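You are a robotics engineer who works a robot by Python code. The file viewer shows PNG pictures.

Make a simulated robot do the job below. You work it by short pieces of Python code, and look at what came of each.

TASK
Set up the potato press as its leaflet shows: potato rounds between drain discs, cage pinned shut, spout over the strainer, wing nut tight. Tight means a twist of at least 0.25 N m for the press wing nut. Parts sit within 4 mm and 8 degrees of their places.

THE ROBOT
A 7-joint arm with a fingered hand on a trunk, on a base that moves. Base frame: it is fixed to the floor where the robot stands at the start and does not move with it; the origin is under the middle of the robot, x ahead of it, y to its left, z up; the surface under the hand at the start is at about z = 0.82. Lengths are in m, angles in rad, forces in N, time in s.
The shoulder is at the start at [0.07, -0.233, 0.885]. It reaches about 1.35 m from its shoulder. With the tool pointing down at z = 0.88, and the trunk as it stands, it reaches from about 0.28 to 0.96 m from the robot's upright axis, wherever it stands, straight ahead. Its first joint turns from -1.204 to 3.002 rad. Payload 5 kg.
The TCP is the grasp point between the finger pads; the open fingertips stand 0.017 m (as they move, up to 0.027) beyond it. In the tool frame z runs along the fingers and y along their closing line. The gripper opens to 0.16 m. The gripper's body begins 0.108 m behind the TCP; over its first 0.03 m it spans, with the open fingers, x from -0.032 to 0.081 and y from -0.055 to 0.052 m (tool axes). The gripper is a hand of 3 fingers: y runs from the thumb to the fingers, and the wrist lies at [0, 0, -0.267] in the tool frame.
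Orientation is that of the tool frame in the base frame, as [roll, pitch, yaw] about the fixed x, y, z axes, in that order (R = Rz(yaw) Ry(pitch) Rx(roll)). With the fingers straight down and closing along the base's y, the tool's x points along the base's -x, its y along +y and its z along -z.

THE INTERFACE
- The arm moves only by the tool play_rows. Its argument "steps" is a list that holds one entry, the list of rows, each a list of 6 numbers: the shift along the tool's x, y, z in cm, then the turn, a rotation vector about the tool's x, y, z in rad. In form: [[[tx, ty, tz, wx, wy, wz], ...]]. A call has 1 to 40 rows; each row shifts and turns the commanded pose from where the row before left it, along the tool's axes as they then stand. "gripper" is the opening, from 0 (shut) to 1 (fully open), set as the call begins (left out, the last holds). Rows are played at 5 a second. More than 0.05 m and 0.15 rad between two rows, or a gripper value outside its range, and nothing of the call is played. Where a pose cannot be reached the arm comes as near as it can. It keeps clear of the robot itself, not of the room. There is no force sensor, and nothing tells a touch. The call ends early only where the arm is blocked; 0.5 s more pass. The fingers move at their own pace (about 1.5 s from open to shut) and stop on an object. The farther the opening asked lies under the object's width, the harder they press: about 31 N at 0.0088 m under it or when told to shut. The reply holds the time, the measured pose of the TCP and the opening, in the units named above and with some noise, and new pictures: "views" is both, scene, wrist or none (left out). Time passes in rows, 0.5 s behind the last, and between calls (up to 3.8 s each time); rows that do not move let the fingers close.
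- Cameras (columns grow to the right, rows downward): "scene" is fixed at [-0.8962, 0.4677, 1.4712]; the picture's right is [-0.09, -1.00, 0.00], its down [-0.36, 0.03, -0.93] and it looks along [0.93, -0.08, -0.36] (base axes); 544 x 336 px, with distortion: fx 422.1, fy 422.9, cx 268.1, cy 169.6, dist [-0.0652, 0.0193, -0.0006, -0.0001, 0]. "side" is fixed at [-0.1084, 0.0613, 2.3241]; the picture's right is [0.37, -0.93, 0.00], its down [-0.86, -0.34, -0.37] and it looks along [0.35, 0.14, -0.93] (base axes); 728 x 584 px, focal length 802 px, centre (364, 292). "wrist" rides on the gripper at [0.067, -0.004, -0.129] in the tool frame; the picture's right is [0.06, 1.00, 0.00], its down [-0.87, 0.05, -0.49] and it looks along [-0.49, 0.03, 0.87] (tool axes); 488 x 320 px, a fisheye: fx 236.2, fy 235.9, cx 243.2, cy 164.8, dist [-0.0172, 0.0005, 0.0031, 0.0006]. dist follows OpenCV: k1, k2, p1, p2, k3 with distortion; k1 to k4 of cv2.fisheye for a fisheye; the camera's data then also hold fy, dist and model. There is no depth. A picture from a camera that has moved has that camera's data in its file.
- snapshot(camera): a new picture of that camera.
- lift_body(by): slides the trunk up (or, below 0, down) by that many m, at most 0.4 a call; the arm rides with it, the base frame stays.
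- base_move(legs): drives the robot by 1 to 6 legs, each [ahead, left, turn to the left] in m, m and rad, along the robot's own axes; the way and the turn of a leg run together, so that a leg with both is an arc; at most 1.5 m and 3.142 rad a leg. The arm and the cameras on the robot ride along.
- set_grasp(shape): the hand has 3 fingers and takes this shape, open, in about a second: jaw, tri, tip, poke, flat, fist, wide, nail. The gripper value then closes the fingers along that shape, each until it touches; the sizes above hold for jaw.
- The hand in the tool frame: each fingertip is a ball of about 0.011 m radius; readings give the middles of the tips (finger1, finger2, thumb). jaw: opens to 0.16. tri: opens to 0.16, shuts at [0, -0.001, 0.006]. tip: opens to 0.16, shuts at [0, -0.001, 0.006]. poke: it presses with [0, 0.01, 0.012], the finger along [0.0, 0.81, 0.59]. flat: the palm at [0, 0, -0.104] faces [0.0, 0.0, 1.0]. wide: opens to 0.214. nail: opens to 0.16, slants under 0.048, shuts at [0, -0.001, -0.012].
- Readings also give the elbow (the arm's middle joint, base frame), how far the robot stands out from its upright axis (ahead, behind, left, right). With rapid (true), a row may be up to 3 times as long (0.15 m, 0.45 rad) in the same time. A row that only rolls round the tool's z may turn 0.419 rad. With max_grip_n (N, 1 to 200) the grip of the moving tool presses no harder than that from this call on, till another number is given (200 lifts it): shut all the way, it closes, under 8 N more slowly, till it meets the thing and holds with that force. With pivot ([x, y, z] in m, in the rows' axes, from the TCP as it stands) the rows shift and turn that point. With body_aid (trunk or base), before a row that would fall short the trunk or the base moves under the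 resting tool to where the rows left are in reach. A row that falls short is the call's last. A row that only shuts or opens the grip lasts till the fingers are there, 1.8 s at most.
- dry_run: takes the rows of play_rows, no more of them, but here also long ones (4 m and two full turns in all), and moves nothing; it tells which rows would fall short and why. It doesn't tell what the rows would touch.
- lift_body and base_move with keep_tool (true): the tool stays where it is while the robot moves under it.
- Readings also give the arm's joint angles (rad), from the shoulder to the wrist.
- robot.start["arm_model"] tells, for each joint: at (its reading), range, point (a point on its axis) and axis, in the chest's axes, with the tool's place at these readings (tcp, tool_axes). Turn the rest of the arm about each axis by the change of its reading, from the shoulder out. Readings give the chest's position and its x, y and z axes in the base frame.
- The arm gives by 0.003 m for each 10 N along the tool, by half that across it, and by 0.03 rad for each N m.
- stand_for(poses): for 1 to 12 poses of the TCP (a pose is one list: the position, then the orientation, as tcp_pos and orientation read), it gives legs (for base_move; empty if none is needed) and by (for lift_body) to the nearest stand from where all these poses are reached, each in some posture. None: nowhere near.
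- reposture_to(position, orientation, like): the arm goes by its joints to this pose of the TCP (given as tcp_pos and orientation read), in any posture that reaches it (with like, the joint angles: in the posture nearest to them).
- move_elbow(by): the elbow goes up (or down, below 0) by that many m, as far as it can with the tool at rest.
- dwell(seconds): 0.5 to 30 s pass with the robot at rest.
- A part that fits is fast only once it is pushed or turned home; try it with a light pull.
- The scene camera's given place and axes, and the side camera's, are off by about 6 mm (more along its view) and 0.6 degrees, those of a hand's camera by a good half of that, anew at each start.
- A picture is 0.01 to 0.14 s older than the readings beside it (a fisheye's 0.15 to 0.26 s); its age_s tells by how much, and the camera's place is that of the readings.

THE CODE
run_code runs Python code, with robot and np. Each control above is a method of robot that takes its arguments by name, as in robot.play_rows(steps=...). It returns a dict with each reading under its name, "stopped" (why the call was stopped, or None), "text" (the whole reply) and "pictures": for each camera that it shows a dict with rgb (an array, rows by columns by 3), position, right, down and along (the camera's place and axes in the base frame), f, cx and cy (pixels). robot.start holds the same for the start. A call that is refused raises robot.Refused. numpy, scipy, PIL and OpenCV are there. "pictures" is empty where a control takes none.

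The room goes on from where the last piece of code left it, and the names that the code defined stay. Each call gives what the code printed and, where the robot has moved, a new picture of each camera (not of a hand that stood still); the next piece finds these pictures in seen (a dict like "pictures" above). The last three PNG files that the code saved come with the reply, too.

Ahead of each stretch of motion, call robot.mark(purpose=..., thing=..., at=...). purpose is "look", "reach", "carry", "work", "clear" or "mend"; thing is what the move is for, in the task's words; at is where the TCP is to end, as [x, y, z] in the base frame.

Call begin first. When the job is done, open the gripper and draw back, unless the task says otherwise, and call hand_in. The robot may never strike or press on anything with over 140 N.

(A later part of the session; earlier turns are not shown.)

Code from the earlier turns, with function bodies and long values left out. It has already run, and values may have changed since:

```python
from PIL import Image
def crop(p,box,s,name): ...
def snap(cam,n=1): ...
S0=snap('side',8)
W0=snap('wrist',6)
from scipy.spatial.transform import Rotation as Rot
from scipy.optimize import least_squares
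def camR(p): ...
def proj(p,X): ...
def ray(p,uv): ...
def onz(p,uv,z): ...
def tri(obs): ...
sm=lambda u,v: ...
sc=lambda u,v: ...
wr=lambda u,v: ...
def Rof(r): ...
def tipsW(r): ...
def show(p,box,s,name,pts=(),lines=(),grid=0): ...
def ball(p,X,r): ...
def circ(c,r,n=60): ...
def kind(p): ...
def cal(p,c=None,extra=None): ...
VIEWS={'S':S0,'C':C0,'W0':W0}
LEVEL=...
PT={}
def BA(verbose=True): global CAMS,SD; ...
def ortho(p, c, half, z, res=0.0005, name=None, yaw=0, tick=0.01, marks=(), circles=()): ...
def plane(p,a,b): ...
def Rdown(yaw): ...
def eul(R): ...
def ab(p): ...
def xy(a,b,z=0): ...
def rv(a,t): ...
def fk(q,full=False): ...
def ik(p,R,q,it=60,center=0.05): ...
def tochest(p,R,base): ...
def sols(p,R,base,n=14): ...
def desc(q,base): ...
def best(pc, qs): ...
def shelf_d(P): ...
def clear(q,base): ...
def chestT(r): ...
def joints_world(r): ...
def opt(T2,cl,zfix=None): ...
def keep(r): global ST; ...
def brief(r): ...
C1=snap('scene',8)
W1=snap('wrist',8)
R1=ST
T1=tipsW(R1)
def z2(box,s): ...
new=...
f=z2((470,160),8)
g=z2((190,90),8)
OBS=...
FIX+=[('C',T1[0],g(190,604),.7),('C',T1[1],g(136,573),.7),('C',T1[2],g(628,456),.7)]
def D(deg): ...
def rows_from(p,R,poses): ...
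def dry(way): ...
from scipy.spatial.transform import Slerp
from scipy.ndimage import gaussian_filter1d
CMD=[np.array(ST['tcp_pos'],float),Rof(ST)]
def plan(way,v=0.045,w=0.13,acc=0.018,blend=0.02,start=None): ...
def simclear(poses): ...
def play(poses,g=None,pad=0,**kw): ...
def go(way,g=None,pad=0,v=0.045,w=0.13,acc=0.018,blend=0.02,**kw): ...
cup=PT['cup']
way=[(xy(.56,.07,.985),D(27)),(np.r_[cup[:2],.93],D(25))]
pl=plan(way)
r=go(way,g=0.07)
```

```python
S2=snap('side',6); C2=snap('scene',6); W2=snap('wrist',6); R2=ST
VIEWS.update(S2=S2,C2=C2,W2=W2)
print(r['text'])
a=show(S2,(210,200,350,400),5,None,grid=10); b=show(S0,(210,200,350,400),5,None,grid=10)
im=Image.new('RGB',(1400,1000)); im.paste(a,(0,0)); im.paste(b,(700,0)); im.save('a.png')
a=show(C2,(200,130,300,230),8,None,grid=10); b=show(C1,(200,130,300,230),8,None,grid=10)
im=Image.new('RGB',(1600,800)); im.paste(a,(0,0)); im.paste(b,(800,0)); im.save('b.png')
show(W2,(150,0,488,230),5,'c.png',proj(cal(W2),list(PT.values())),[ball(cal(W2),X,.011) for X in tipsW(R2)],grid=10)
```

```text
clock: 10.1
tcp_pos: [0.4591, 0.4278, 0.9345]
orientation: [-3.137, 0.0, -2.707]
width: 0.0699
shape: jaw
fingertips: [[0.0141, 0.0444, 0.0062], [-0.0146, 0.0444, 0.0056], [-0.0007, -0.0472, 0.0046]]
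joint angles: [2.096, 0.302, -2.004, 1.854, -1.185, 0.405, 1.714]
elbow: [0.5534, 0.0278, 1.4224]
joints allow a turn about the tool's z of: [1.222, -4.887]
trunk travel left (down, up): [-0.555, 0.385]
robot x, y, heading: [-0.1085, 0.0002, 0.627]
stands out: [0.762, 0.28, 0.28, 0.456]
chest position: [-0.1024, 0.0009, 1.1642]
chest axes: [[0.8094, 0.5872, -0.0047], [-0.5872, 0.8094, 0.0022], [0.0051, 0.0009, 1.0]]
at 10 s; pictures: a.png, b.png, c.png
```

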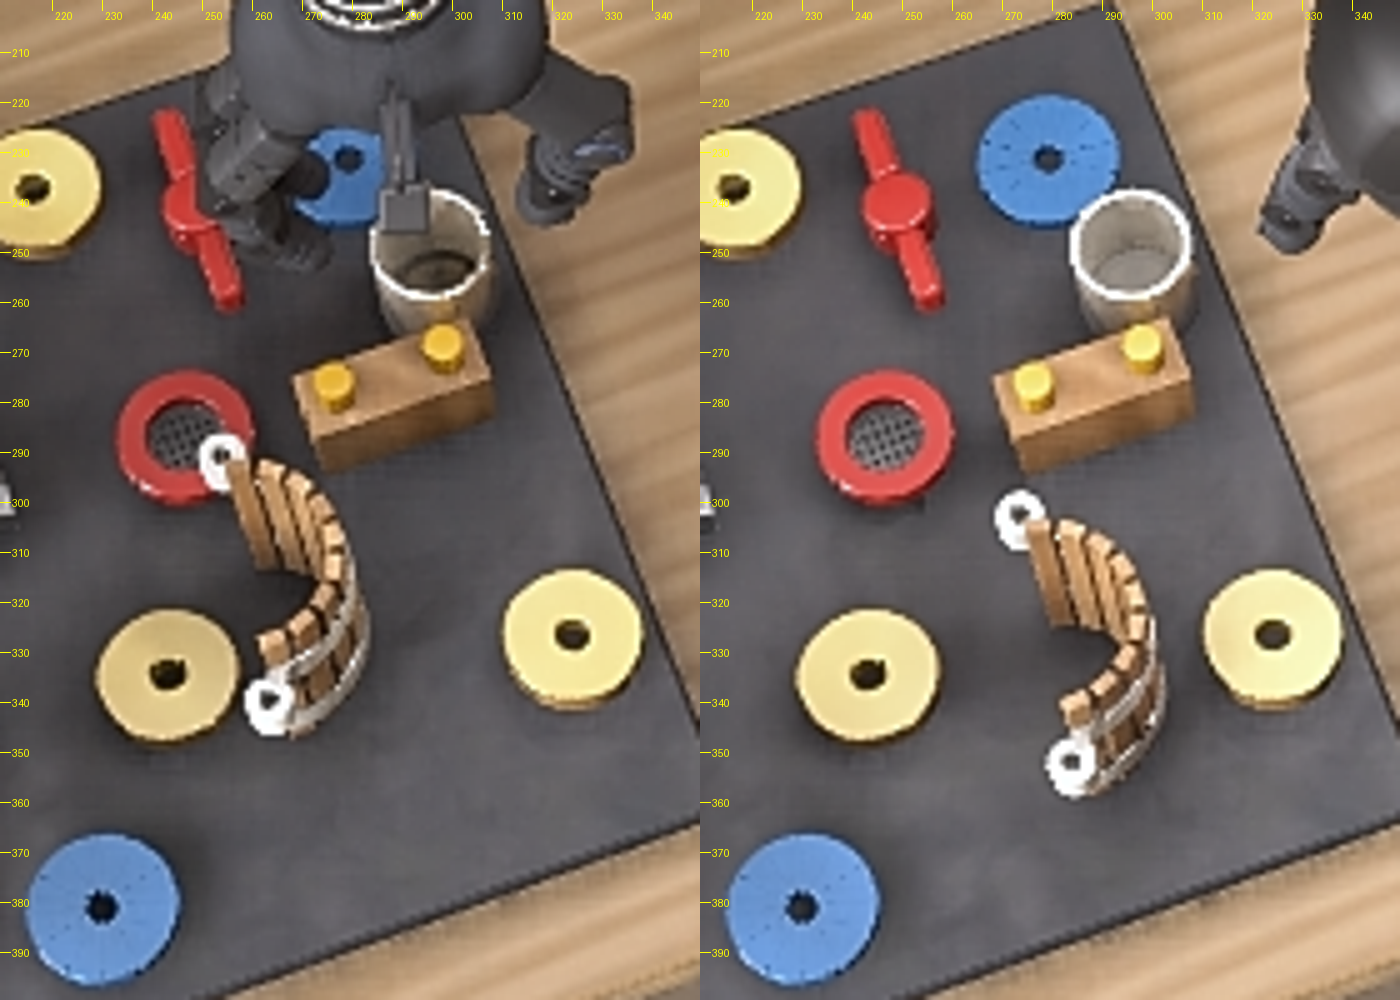

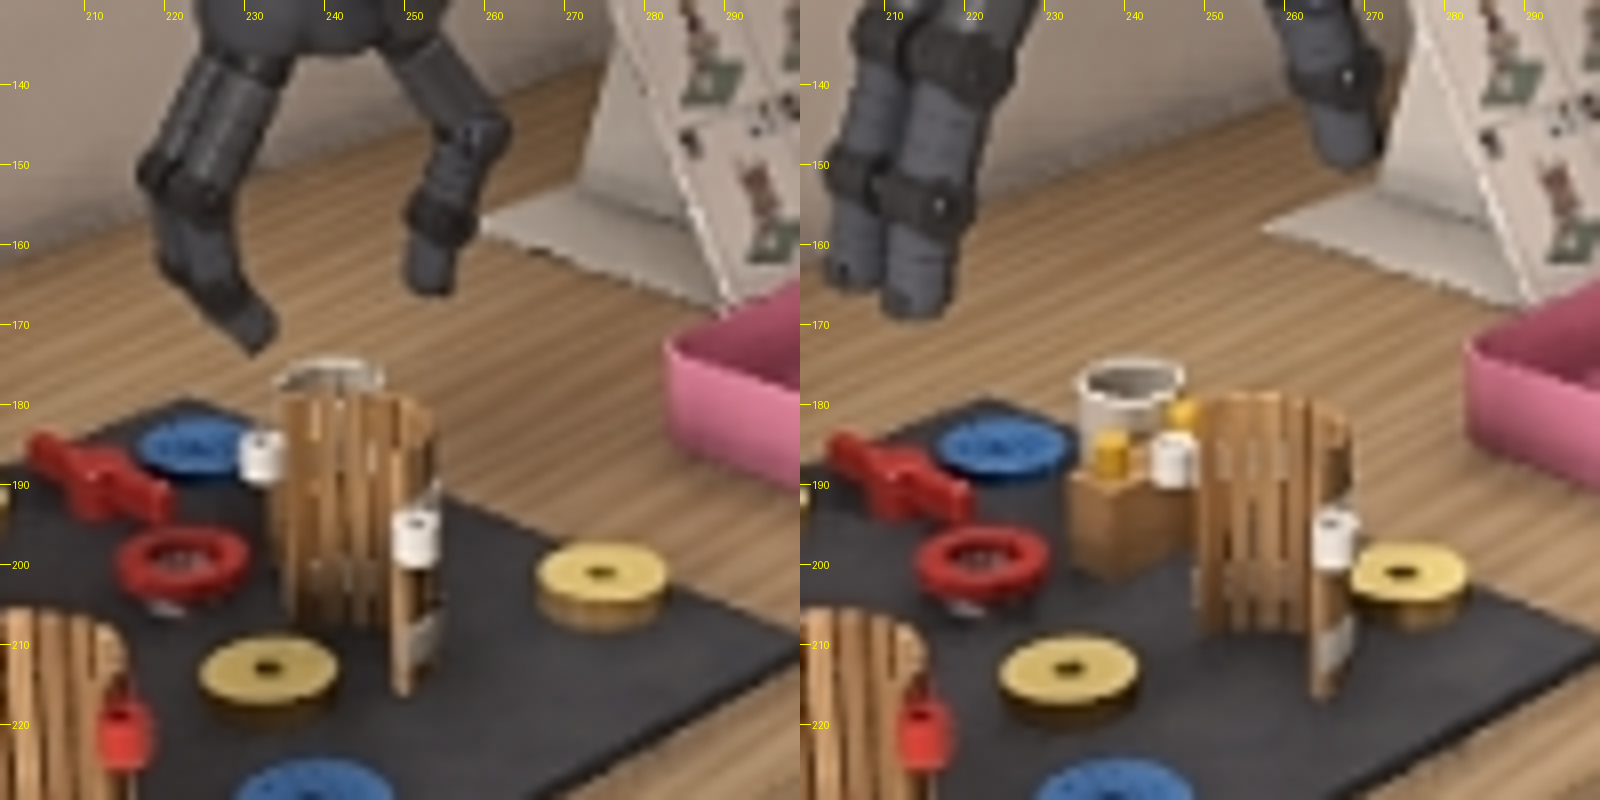

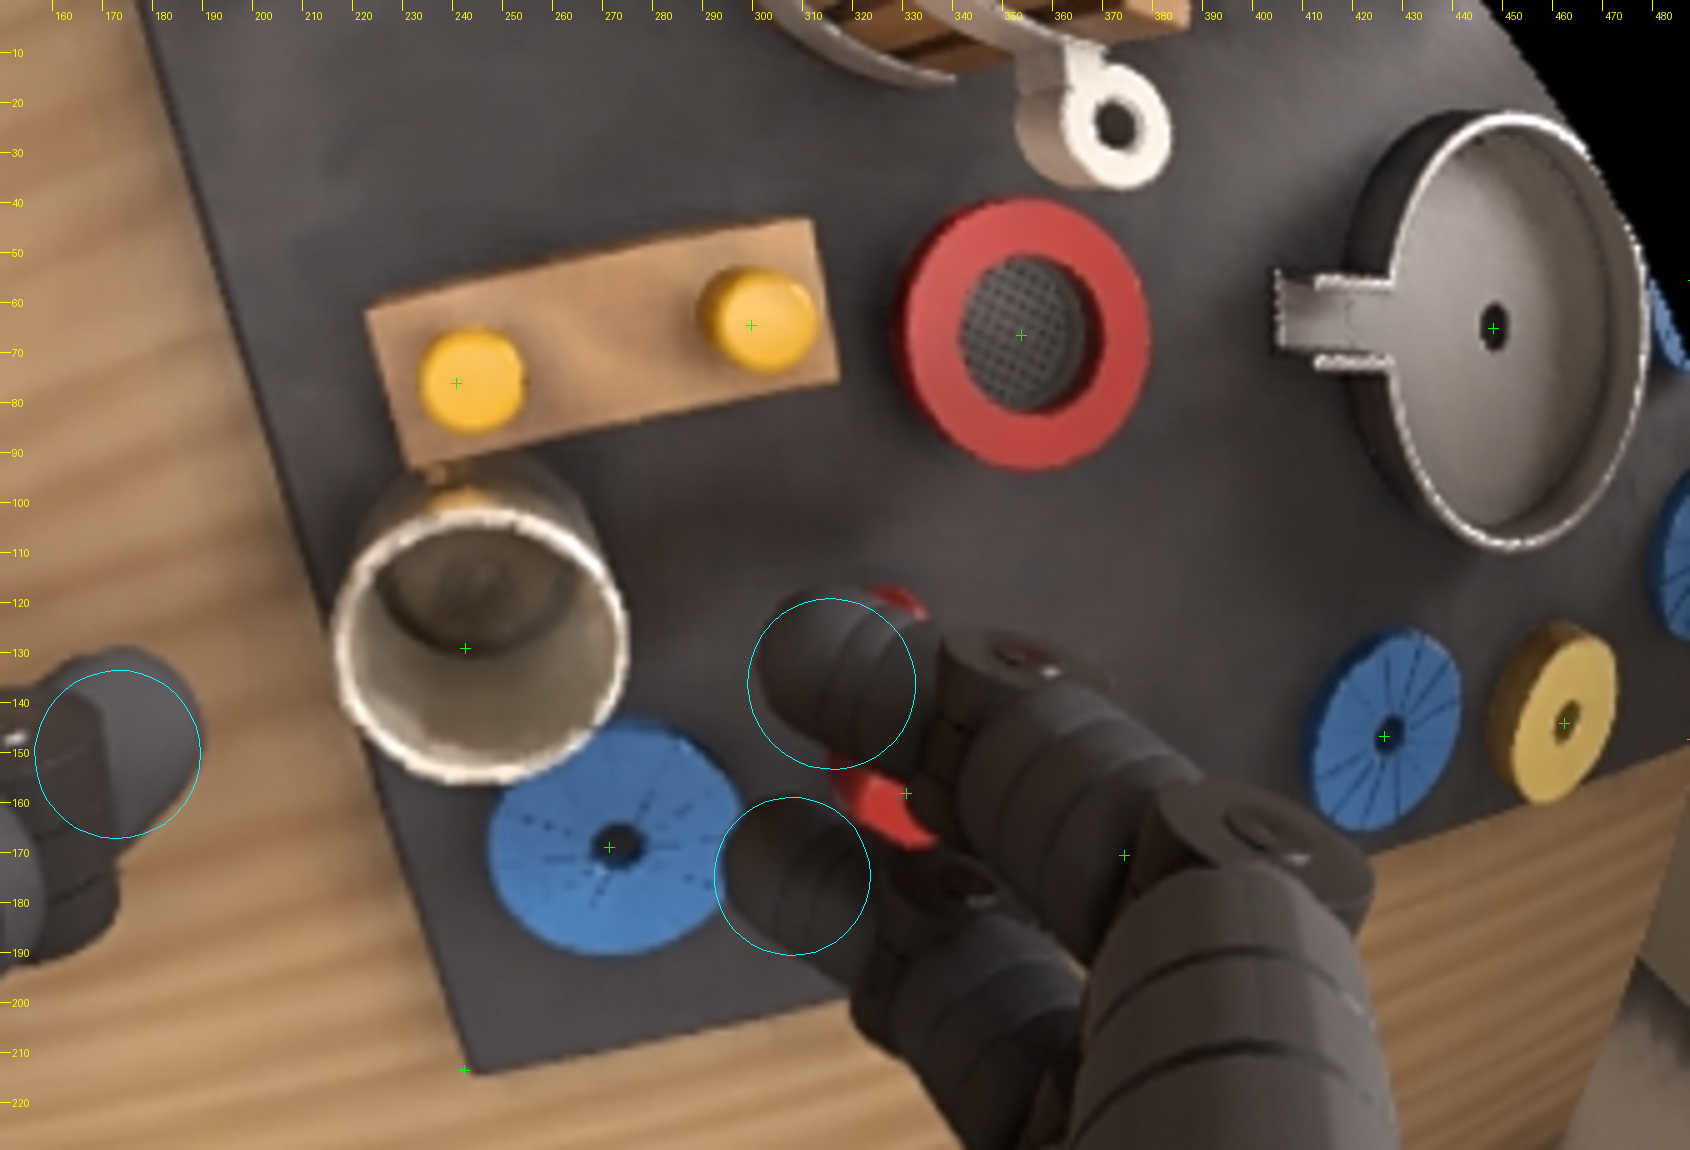

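```python
from scipy.ndimage import map_coordinates
def edges(p,c,r,rng_px=3.0,arcs=None,n=72,chan=None,sign=0,R=None):
    img=p.get('f32',p['rgb']).astype(float)
    t=np.linspace(0,2*np.pi,n,endpoint=False)
    if arcs is not None:
        dg=np.degrees(t); m=np.zeros(n,bool)
        for a,b in arcs: m|=((dg-a)%360)<=(b-a)
        t=t[m]
    e=np.c_[np.cos(t),np.sin(t),0*t]; tg=np.c_[-np.sin(t),np.cos(t),0*t]
    if R is not None: e=e@R.T; tg=tg@R.T
    X=np.asarray(c)+r*e; uv=proj(p,X); tv=proj(p,X+1e-4*tg)-uv; tv/=np.linalg.norm(tv,axis=1)[:,None]
    nv=np.c_[tv[:,1],-tv[:,0]]; nv*=np.sign(((proj(p,X+1e-4*e)-uv)*nv).sum(1))[:,None]
    s=np.arange(-rng_px-1,rng_px+1.01,0.1); Q=uv[:,None]+s[None,:,None]*nv[:,None]
    pr=np.stack([map_coordinates(img[...,k],[Q[...,1],Q[...,0]],order=3,mode='nearest') for k in range(3)],-1)
    g=gaussian_filter1d(pr,4,axis=1,order=1)*10
    gm=np.linalg.norm(g,axis=2) if chan is None else (g@np.asarray(chan,float))*(sign if sign else -1)
    gm[:,:10]=-1e9; gm[:,-10:]=-1e9; i=gm.argmax(1); k=np.arange(len(t))
    ok=(i>10)&(i<len(s)-11)&(uv[:,0]>2)&(uv[:,1]>2)&(uv[:,0]<img.shape[1]-3)&(uv[:,1]<img.shape[0]-3)
    return Q[k,i][ok],gm[k,i][ok]
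def fitc(p,c,r,fixr=False,freez=False,rng_px=3.0,it=3,minw=0.25,**kw):
    c=np.array(c,float)
    for j in range(it):
        E,gm=edges(p,c,r,rng_px if j==0 else min(rng_px,1.5),**kw); m=gm>minw*np.percentile(gm,75); E=E[m]
        sc_=np.linalg.norm(c-p['position'])/p['f']
        def res(x):
            X=onz(p,E,x[2]); return (np.hypot(X[:,0]-x[0],X[:,1]-x[1])-x[3])/sc_
        free=[0,1]+([2] if freez else [])+([] if fixr or freez else [3]); x0=np.r_[c,r]
        def f(y): x=x0.copy(); x[free]=y; return res(x)
        s=least_squares(f,x0[free],loss='cauchy',f_scale=0.3,x_scale=.001); x0[free]=s.x; c,r=x0[:3],x0[3]
    e=res(x0); return c,r,float(np.median(np.abs(e))),int((np.abs(e)<.6).sum()),E
BLUE=(-1,0,1.); YEL=(.6,.6,-.2); RED=(1,-.5,-.5); LUM=(.33,.33,.33)
for v in ['S','W0','W1','W2']:
    p=cal(VIEWS[v])
    for k,r0,ch in [('b1',.029,BLUE),('b2',.029,BLUE),('b5',.029,BLUE),('y2',.027,YEL),('y4',.027,YEL),('str',.027,RED),('cup',.024,LUM)]:
        try:
            c,rr,md,n,E=fitc(p,PT[k],r0,chan=ch); print(v,k,(1000*(c-PT[k]))[:2].round(1),round(rr*1000,2),round(md,2),n)
        except Exception as ex: print(v,k,'-')
```

```text
S b1 [-0.6 -0.2] 29.07 0.08 66
S b2 [-0.4 -0.4] 29.16 0.1 68
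S b5 [-0.4 -0.5] 29.12 0.1 71
S y2 [-0.5 -0.4] 26.62 0.1 72
S y4 [-0.   0.1] 26.6 0.11 71
S str [-0.4 -0.3] 27.27 0.12 63
S cup [ 0.1 -0. ] 24.04 0.1 72
W0 b1 [-1.1  1.7] 30.36 0.09 24
W0 b2 [0.2 0.8] 29.68 0.25 68
W0 b5 -
W0 y2 [-0.1  0.3] 26.57 0.12 70
W0 y4 [-0.2  1.6] 26.72 0.13 72
W0 str [0.1 0.8] 27.35 0.15 72
W0 cup [0.7 1.6] 24.46 0.12 66
W1 b1 [ 1.6 -0.5] 29.56 0.15 69
W1 b2 [1.5 0.5] 29.64 0.2 61
W1 b5 [ 0.3 -0.2] 29.45 0.22 72
W1 y2 [ 0.5 -0.1] 26.67 0.12 71
W1 y4 [1.4 0.8] 26.51 0.15 69
W1 str [1.3 0.2] 27.7 0.28 63
W1 cup [ 2.8 -0.6] 25.19 0.17 37
W2 b1 [-0.7  1.9] 28.91 0.11 47
W2 b2 [-1.4  2.4] 28.91 0.16 65
W2 b5 -
W2 y2 -
W2 y4 [-1.5  1.6] 26.5 0.16 66
W2 str [-1.5  1.9] 27.07 0.12 67
W2 cup [-0.8  2.2] 24.11 0.2 63
at 10 s; pictures: none, as the robot has not moved
```

```python
print(W2['position'],r['pictures']['wrist']['position'],seen['wrist']['position'],W2['age_s'])
RAD={**{k:(.029,BLUE) for k in ['b1','b2','b3','b4','b5']},**{k:(.0266,YEL) for k in ['y1','y2','y3','y4']},'str':(.0272,RED),'cup':(.024,LUM)}
def autoobs(v,keys=None,nmin=45,sig=0.25):
    global OBS
    p=cal(VIEWS[v]); out=[]
    for k in (keys or RAD):
        r0,ch=RAD[k]
        uv=proj(p,PT[k])[0]
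        if not(5<uv[0]<p['rgb'].shape[1]-5 and 5<uv[1]<p['rgb'].shape[0]-5): continue
        try: c,rr,md,n,E=fitc(p,PT[k],r0,chan=ch,rng_px=4)
        except Exception: continue
        if n>=nmin and md<0.32 and abs(rr-r0)<.0012:
            OBS=[o for o in OBS if not(o[0]==v and o[1]==k)]; OBS.append((v,k,proj(p,c)[0],sig)); out.append(k)
    print(v,out)
for v in ['S','W0','W1','W2']: autoobs(v)
f=z2((150,0),5)
OBS+=[('W2','pin2',f(472,385),.5),('W2','pin1',f(767,323),.5),('W2','pan',f(1494,327),.5),('W2','matc4',f(472,1074),1.)]
BA()
for n in PT: print(n,PT[n],ab(PT[n]),SD[n])
```

```text
Traceback (most recent call last):
  File "code23", line 2, in <module>
    print(W2['position'],r['pictures']['wrist']['position'],seen['wrist']['position'],W2['age_s'])
                         ~~~~~~~~~~~~~^^^^^^^^^
KeyError: 'wrist'
at 10 s; pictures: none, as the robot has not moved
```

```python
print(W2['position'],W2['age_s'], np.array(R2['tcp_pos'])+Rof(R2)@[0.0665,-0.0044,-0.1292])
RAD={**{k:(.029,BLUE) for k in ['b1','b2','b3','b4','b5']},**{k:(.0266,YEL) for k in ['y1','y2','y3','y4']},'str':(.0272,RED),'cup':(.024,LUM)}
def autoobs(v,keys=None,nmin=45,sig=0.25):
    global OBS
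    p=cal(VIEWS[v]); out=[]
    for k in (keys or RAD):
        r0,ch=RAD[k]
        uv=proj(p,PT[k])[0]
        if not(5<uv[0]<p['rgb'].shape[1]-5 and 5<uv[1]<p['rgb'].shape[0]-5): continue
        try: c,rr,md,n,E=fitc(p,PT[k],r0,chan=ch,rng_px=4)
        except Exception: continue
        if n>=nmin and md<0.32 and abs(rr-r0)<.0012:
            OBS=[o for o in OBS if not(o[0]==v and o[1]==k)]; OBS.append((v,k,proj(p,c)[0],sig)); out.append(k)
    print(v,out)
for v in ['S','W0','W1','W2']: autoobs(v)
f=z2((150,0),5)
OBS+=[('W2','pin2',f(472,385),.5),('W2','pin1',f(767,323),.5),('W2','pan',f(1494,327),.5),('W2','matc4',f(472,1074),1.)]
BA()
for n in PT: print(n,PT[n],ab(PT[n]),SD[n])
```

```text
[0.3989 0.396  1.0639] 0.208 [0.4004 0.3963 1.0637]
S ['b1', 'b2', 'b3', 'b4', 'b5', 'y1', 'y2', 'y3', 'y4', 'str', 'cup']
W0 ['b2', 'b4', 'y1', 'y2', 'y3', 'y4', 'str', 'cup']
W1 ['b1', 'b2', 'b4', 'b5', 'y2', 'y3', 'y4', 'str']
W2 ['b1', 'b2', 'y4', 'str', 'cup']
side [-0.0011 -0.0013  0.0084 -0.0031  0.0018 -0.0031] sd [0.0036 0.0038 0.0029 0.0025 0.0024 0.0021]
scene [ 0.0057  0.0065 -0.0008 -0.0174  0.0059  0.003 ] sd [0.003  0.0031 0.0035 0.0026 0.0024 0.0025]
wrist [-0.0026  0.0011 -0.0001  0.0006  0.0054  0.0012] sd [0.0009 0.0008 0.0012 0.0019 0.0018 0.002 ]
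C rms 0.25 [] 
W0 rms 0.32 [] [ 0.0001  0.      0.     -0.     -0.0002  0.0003]
S rms 0.18 [] 
W1 rms 0.27 [] [ 0.0002 -0.     -0.0001 -0.0001  0.0009 -0.0008]
W2 rms 0.14 [] [-0.0004  0.      0.      0.0001 -0.0005  0.0006]
fix [('C', [0.5, 0.3]), ('C', [0.1, -0.3]), ('S', [0.4, -0.6]), ('W0', [-0.5, 0.9]), ('W0', [-0.6, -0.3]), ('W0', [-0.6, 0.4]), ('C', [0.1, 0.1]), ('C', [-0.0, 0.2]), ('C', [-0.3, 0.0])]
b1 [0.5008 0.4853 0.8407] [0.697  0.0225] [0.0013 0.001  0.0015]
b2 [0.3708 0.6556 0.8408] [0.7153 0.236 ] [0.0013 0.0012 0.0014]
b3 [0.2403 0.7479 0.8407] [0.6807 0.392 ] [0.0014 0.0014 0.0015]
b4 [0.1894 0.6743 0.8406] [0.5936 0.3717] [0.0013 0.0012 0.0015]
b5 [0.1784 0.4447 0.8407] [0.4311 0.2092] [0.001  0.0009 0.0015]
block [0.1066 0.6224 0.8632] [0.4973 0.389 ] [0.0014 0.0014 0.002 ]
cup [0.4595 0.4273 0.8875] [0.6274 0.0073] [0.0012 0.001  0.0019]
matc1 [0.3058 0.2409 0.8301] [ 0.3884 -0.0273] [0.0011 0.001  0.0016]
matc2 [0.0003 0.5739 0.8301] [0.3861 0.4246] [0.0015 0.0013 0.0016]
matc3 [0.2748 0.8265 0.8301] [0.7591 0.4271] [0.0019 0.0018 0.0017]
matc4 [0.582  0.4928 0.8301] [ 0.7622 -0.0265] [0.0018 0.0014 0.0017]
nut [0.4524 0.5281 0.8558] [0.6899 0.0867] [0.002  0.0014 0.0024]
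pan [0.2672 0.6099 0.8387] [0.6078 0.2718] [0.0013 0.0012 0.0016]
pin1 [0.3917 0.4386 0.8894] [0.5848 0.0612] [0.0011 0.0009 0.0015]
pin2 [0.422  0.4055 0.8894] [0.585  0.0164] [0.0011 0.0009 0.0015]
rl1 [0.1472 0.5827 0.9321] [0.5007 0.3323] [0.0013 0.0012 0.0016]
rl2 [0.0826 0.5076 0.9322] [0.4025 0.3202] [0.0012 0.001  0.0016]
rodbot [0.7082 0.0119 0.9096] [ 0.5323 -0.4673] [0.0025 0.0015 0.0032]
rodtop [0.7082 0.0119 1.0493] [ 0.5323 -0.4673] [0.0025 0.0015 0.0029]
str [0.3616 0.4928 0.8534] [0.599  0.1217] [0.0011 0.0009 0.0014]
wl1 [0.3319 0.4143 0.9149] [0.5243 0.0835] [0.0011 0.001  0.0015]
wl2 [0.2503 0.3579 0.915 ] [0.4259 0.0966] [0.0012 0.0009 0.0016]
y1 [0.3433 0.3199 0.8476] [0.4692 0.006 ] [0.001  0.0008 0.0014]
y2 [0.2706 0.4589 0.8477] [0.5089 0.1577] [0.0011 0.0009 0.0014]
y3 [0.439  0.5964 0.8477] [0.726  0.1463] [0.0013 0.0011 0.0014]
y4 [0.3249 0.7168 0.8477] [0.7225 0.3121] [0.0014 0.0013 0.0014]
bc1 [ 0.6657 -0.134   0.8336] [ 0.4027 -0.5468] [0.0033 0.0019 0.0047]
bc2 [0.7162 0.1261 0.8336] [ 0.615  -0.3882] [0.0033 0.0017 0.0048]
bc3 [ 0.8239 -0.0022  0.8336] [ 0.6084 -0.5556] [0.0039 0.0021 0.0048]
ring [ 0.6463 -0.039   0.8419] [ 0.4522 -0.4634] [0.0031 0.0017 0.0045]
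at 10 s; pictures: none, as the robot has not moved
```

```python
w=robot.start['pictures']['wrist']; R0=Rof(robot.start)
TTC=R0.T@(w['position']-robot.start['tcp_pos']); RTC=R0.T@camR(w)
def toolpose(p):
    p=p['raw'] if p.get('cal') else p
    R=camR(p)@RTC.T; return p['position']-R@TTC,R
def here():
    p,R=toolpose(robot.snapshot(camera='wrist')['pictures']['wrist']); return p,R
def sync():
    CMD[0],CMD[1]=here()
print(here()[0],ST['tcp_pos'])
sync()
cup=PT['cup']
r=go([(np.r_[cup[:2],.882],D(25))],v=0.03,acc=0.012,views='wrist')
print(toolpose(r['pictures']['wrist'])[0],here()[0])
def grip(w=0.0,n=None,**kw):
    if n is not None: kw['max_grip_n']=n
    r=play([],g=w,pad=1,**kw); print('   tips',r['fingertips']); return r
```

```text
[0.458  0.4269 0.9347] [0.4591, 0.4278, 0.9345]
t 11.6 tcp [0.4586, 0.4288, 0.8809] ab [0.6278 0.0091] yaw 25.3 lean [-0.0006  0.0037] w 0.0703 stopped None q [2.032, 0.3, -2.032, 1.862, -1.143, 0.328, 1.717] shelf 0.056
   rows 4 err mm (a,b,z) [ 0.4  1.7 -1.1] rot mrad [ 3.1 -2.   5.3]
[0.4603 0.4289 0.8792] [0.4603 0.4289 0.8792]
at 12 s; pictures: scene, wrist, side
```

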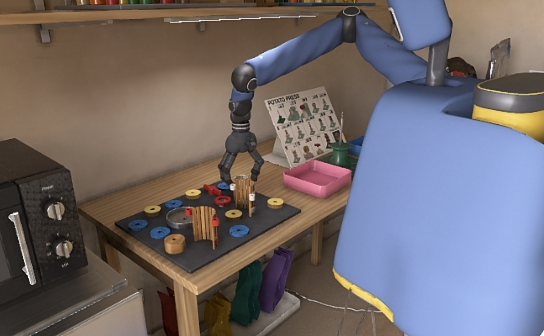

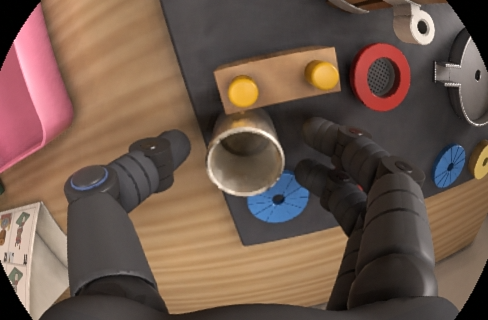

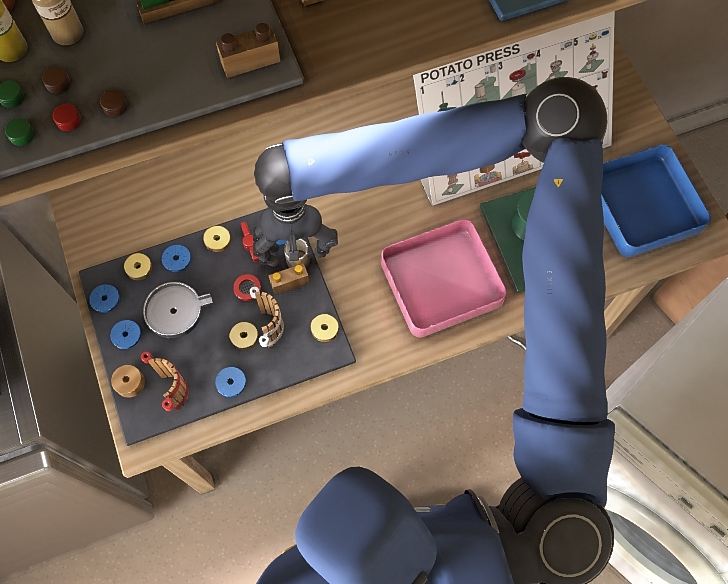

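```python
W3=snap('wrist',5); R3=ST; VIEWS['W3']=W3
for W_,R_ in [(W0,robot.start),(W1,R1),(W2,R2),(W3,R3)]:
    Rr=Rof(R_); print((1000*Rr.T@(W_['position']-R_['tcp_pos'])).round(1), (1000*Rot.from_matrix(Rr.T@camR(W_)@RTC.T).as_rotvec()).round(1), toolpose(W_)[1][:2,2])
robot.mark(purpose='reach',thing='cup',at=[float(cup[0]),float(cup[1]),0.882])
r=grip(0,15)
W4=snap('wrist',5); R4=ST; VIEWS['W4']=W4
for W_ in (W3,W4):
    p=cal(W_); c,rr,md,n,E=fitc(p,PT['cup'],.024,chan=LUM,rng_px=5,freez=True); tp,tR=toolpose(p); print(c,rr,md,n,'in tool',tR.T@(c-tp),tp)
show(W4,(150,60,350,240),6,'a.png',E,[ball(p,X,.011) for X in tp+np.array(R4['fingertips'])@tR.T],grid=10)
```

```text
[  66.5   -4.4 -129.2] [0. 0. 0.] [-0.001  -0.0006]
[  67.1   -3.7 -129. ] [ 5.4 -2.4  1.7] [ 0.0013 -0.0012]
[  68.    -4.1 -129.4] [ 4.3 -0.7  1.7] [ 0.0044 -0.0077]
[  65.2   -4.7 -127.5] [ 2.7 -1.3 -0.2] [0.0017 0.0018]
t 13.3 tcp [0.4587, 0.4289, 0.8809] ab [0.6279 0.0091] yaw 25.3 lean [-0.0006  0.0037] w 0.0396 stopped None q [2.033, 0.3, -2.032, 1.862, -1.143, 0.328, 1.717] shelf 0.056
   rows 1 err mm (a,b,z) [ 0.5  1.8 -1.1] rot mrad [ 3.1 -2.   5.3]
   tips [[0.0155, 0.0287, 0.0056], [-0.0152, 0.0319, 0.0061], [-0.0001, -0.0314, 0.0054]]
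[0.4635 0.4297 0.885 ] 0.024 0.13653977146328958 51 in tool [-0.0033 -0.0006 -0.0058] [0.4603 0.4289 0.8792]
[0.4623 0.4304 0.8855] 0.024 0.17180057836651247 44 in tool [-0.0024  0.0005 -0.0063] [0.4604 0.429  0.8792]
at 13 s; pictures: scene, wrist, side, a.png
```

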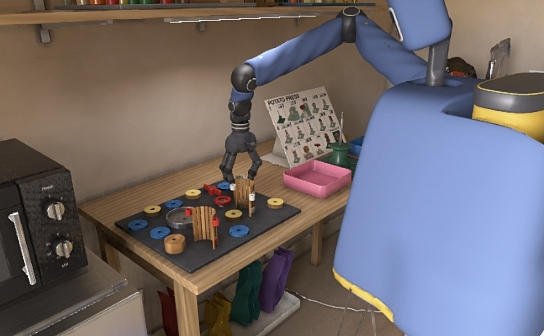

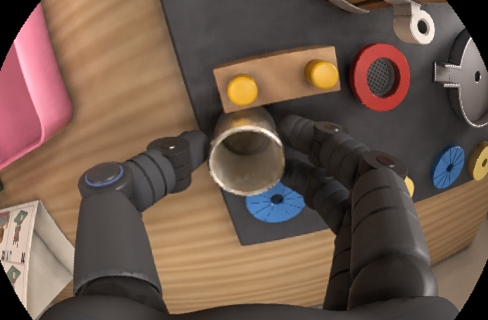

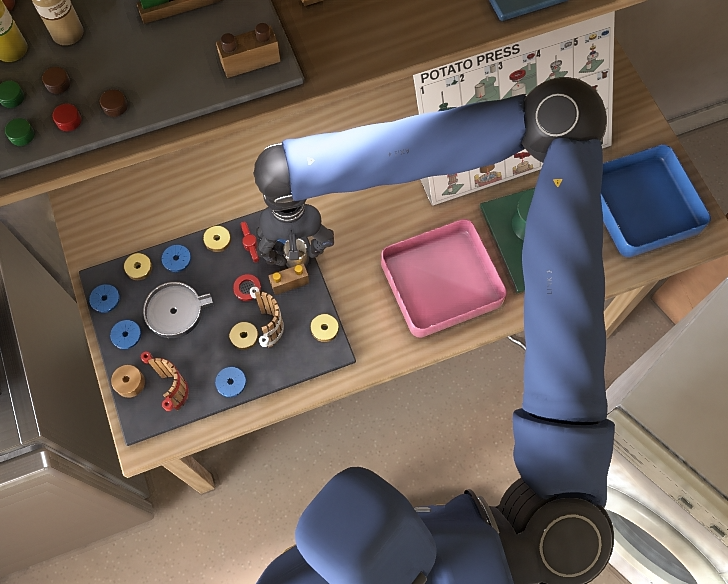

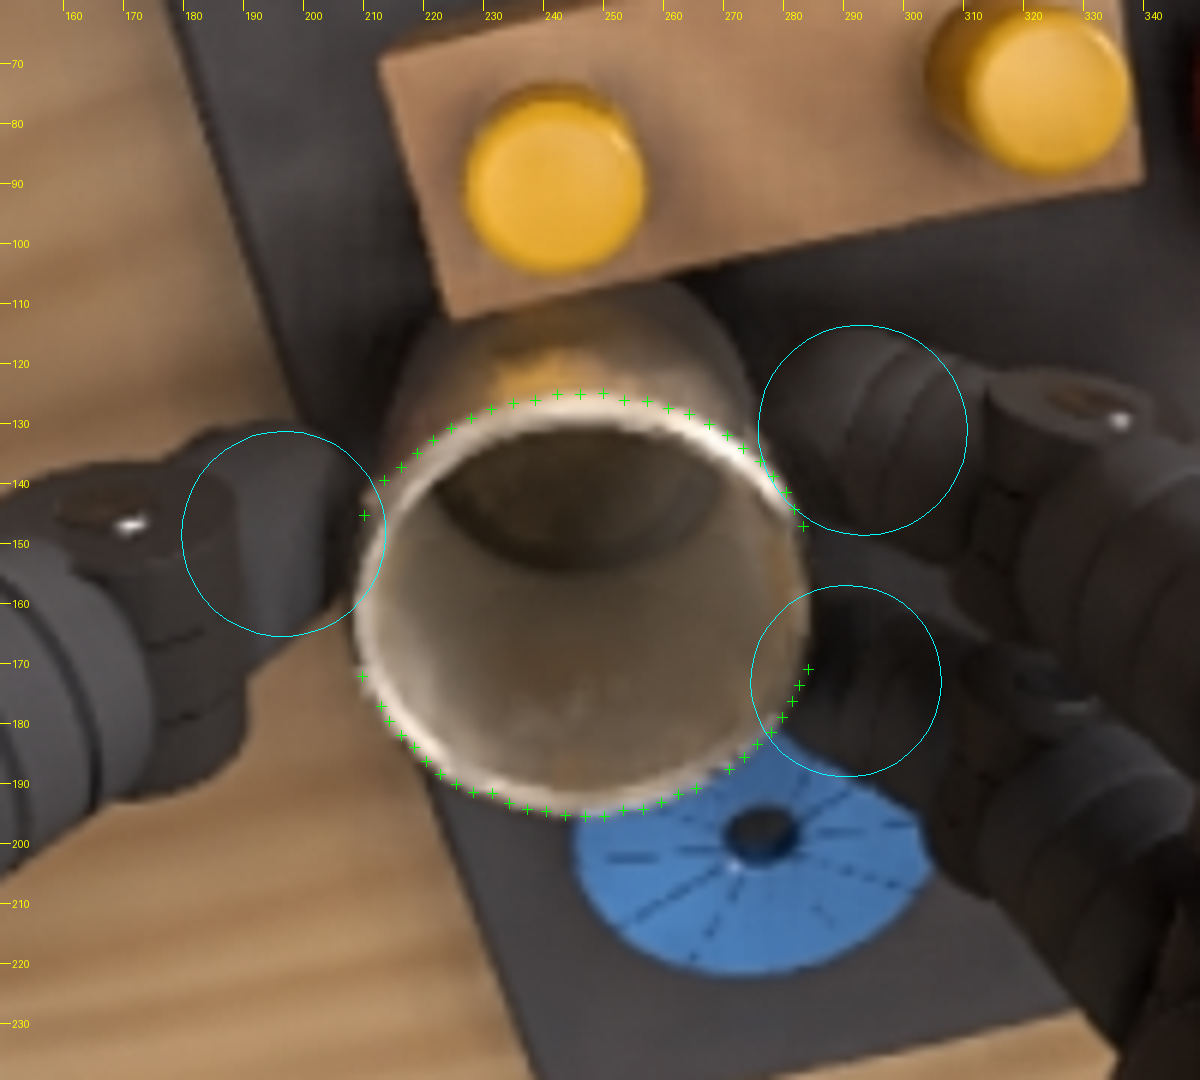

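```python
TTC=np.array([.0668,-.0042,-.1289]); RTC=Rot.from_rotvec([.003,-.0011,.0008]).as_matrix()@RTC
def est():
    p,R=here(); p2,R2=np.array(ST['tcp_pos']),Rof(ST)
    return (p+p2)/2,Rot.from_matrix([R,R2]).mean().as_matrix()
def sync(k=1.0):
    p,R=est(); CMD[0]=CMD[0]+k*(p-CMD[0]); CMD[1]=CMD[1]@Rot.from_rotvec(k*Rot.from_matrix(CMD[1].T@R).as_rotvec()).as_matrix()
sync(0.7)
ring=PT['ring']
way=[(CMD[0]+[0,0,.075],D(25)),(xy(.46,-.24,.96),D(36)),(np.r_[ring[:2],.94],D(40))]
pl=plan(way); print(len(pl),simclear(pl))
robot.mark(purpose='carry',thing='cup',at=[float(ring[0]),float(ring[1]),0.885])
r=go(way,pad=1)
```

```text
15 (array([0.0509, 0.0397, 0.0406, 0.0542, 0.0695, 0.0853, 0.1004, 0.1158, 0.1312, 0.1365, 0.1379, 0.1391, 0.1401, 0.1408, 0.1413]), array([ 2.4239,  1.176 , -2.3161,  2.1239, -1.4661,  0.2819,  0.7749]))
t 17.5 tcp [0.6445, -0.0364, 0.9383] ab [ 0.4526 -0.4603] yaw 39.91 lean [-0.0038  0.0015] w 0.0386 stopped None q [2.419, 1.166, -2.311, 2.131, -1.463, 0.288, 0.794] shelf 0.143
   rows 16 err mm (a,b,z) [ 0.4  3.1 -1.7] rot mrad [ 3.7  1.9 -1.5]
at 18 s; pictures: scene, wrist, side
```

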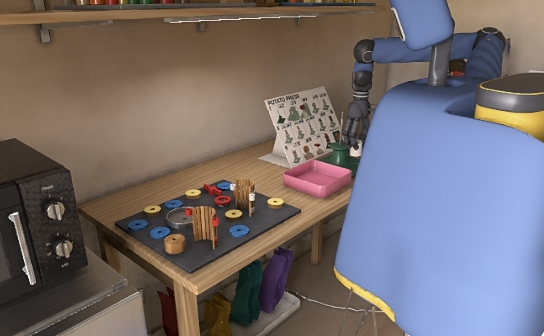

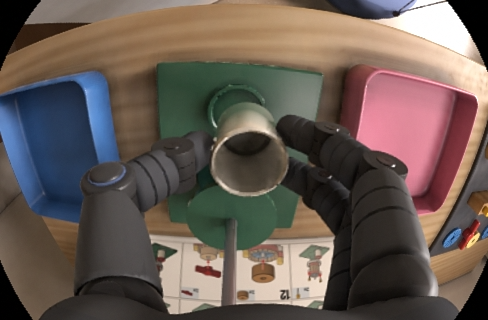

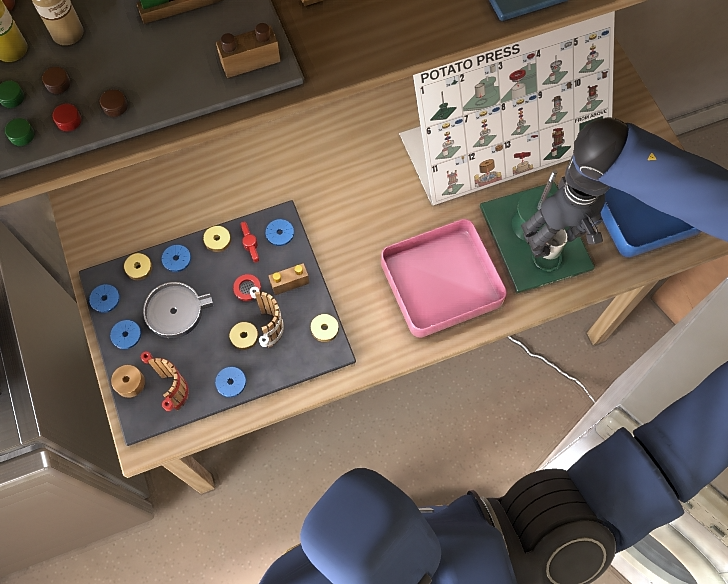

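```python
W5=snap('wrist',6); R5=ST; VIEWS['W5']=W5; S5=snap('side',4)
p=cal(W5); tp,tR=toolpose(p); print(tp,R5['fingertips'])
c,rr,md,n,E=fitc(p,tp+tR@[-.002,0,-.006],.024,chan=LUM,rng_px=6,freez=True); print('cup rim',c,md,n,'in tool',tR.T@(c-tp))
show(W5,(140,50,340,320),5.5,'a.png',proj(p,[PT[k] for k in ['bc1','bc2','bc3','ring','rodbot']]),[proj(p,circ(PT['ring'],.027)),proj(p,circ(PT['rodbot'],.044)),proj(p,circ(c,.024)),proj(p,circ(c-[0,0,.056],.024))],grid=10)
show(W5,(140,50,340,320),5.5,'b.png',grid=10)
show(S5,(470,160,610,300),7,'c.png',grid=10)
```

```text
[ 0.6459 -0.0372  0.9378] [[0.0145, 0.0284, 0.0062], [-0.0139, 0.0303, 0.0062], [0.0002, -0.0298, 0.0054]]
cup rim [ 0.6488 -0.0315  0.9399] 0.13412550355193173 39 in tool [-0.0059  0.0025 -0.0021]
at 18 s; pictures: a.png, b.png, c.png
```

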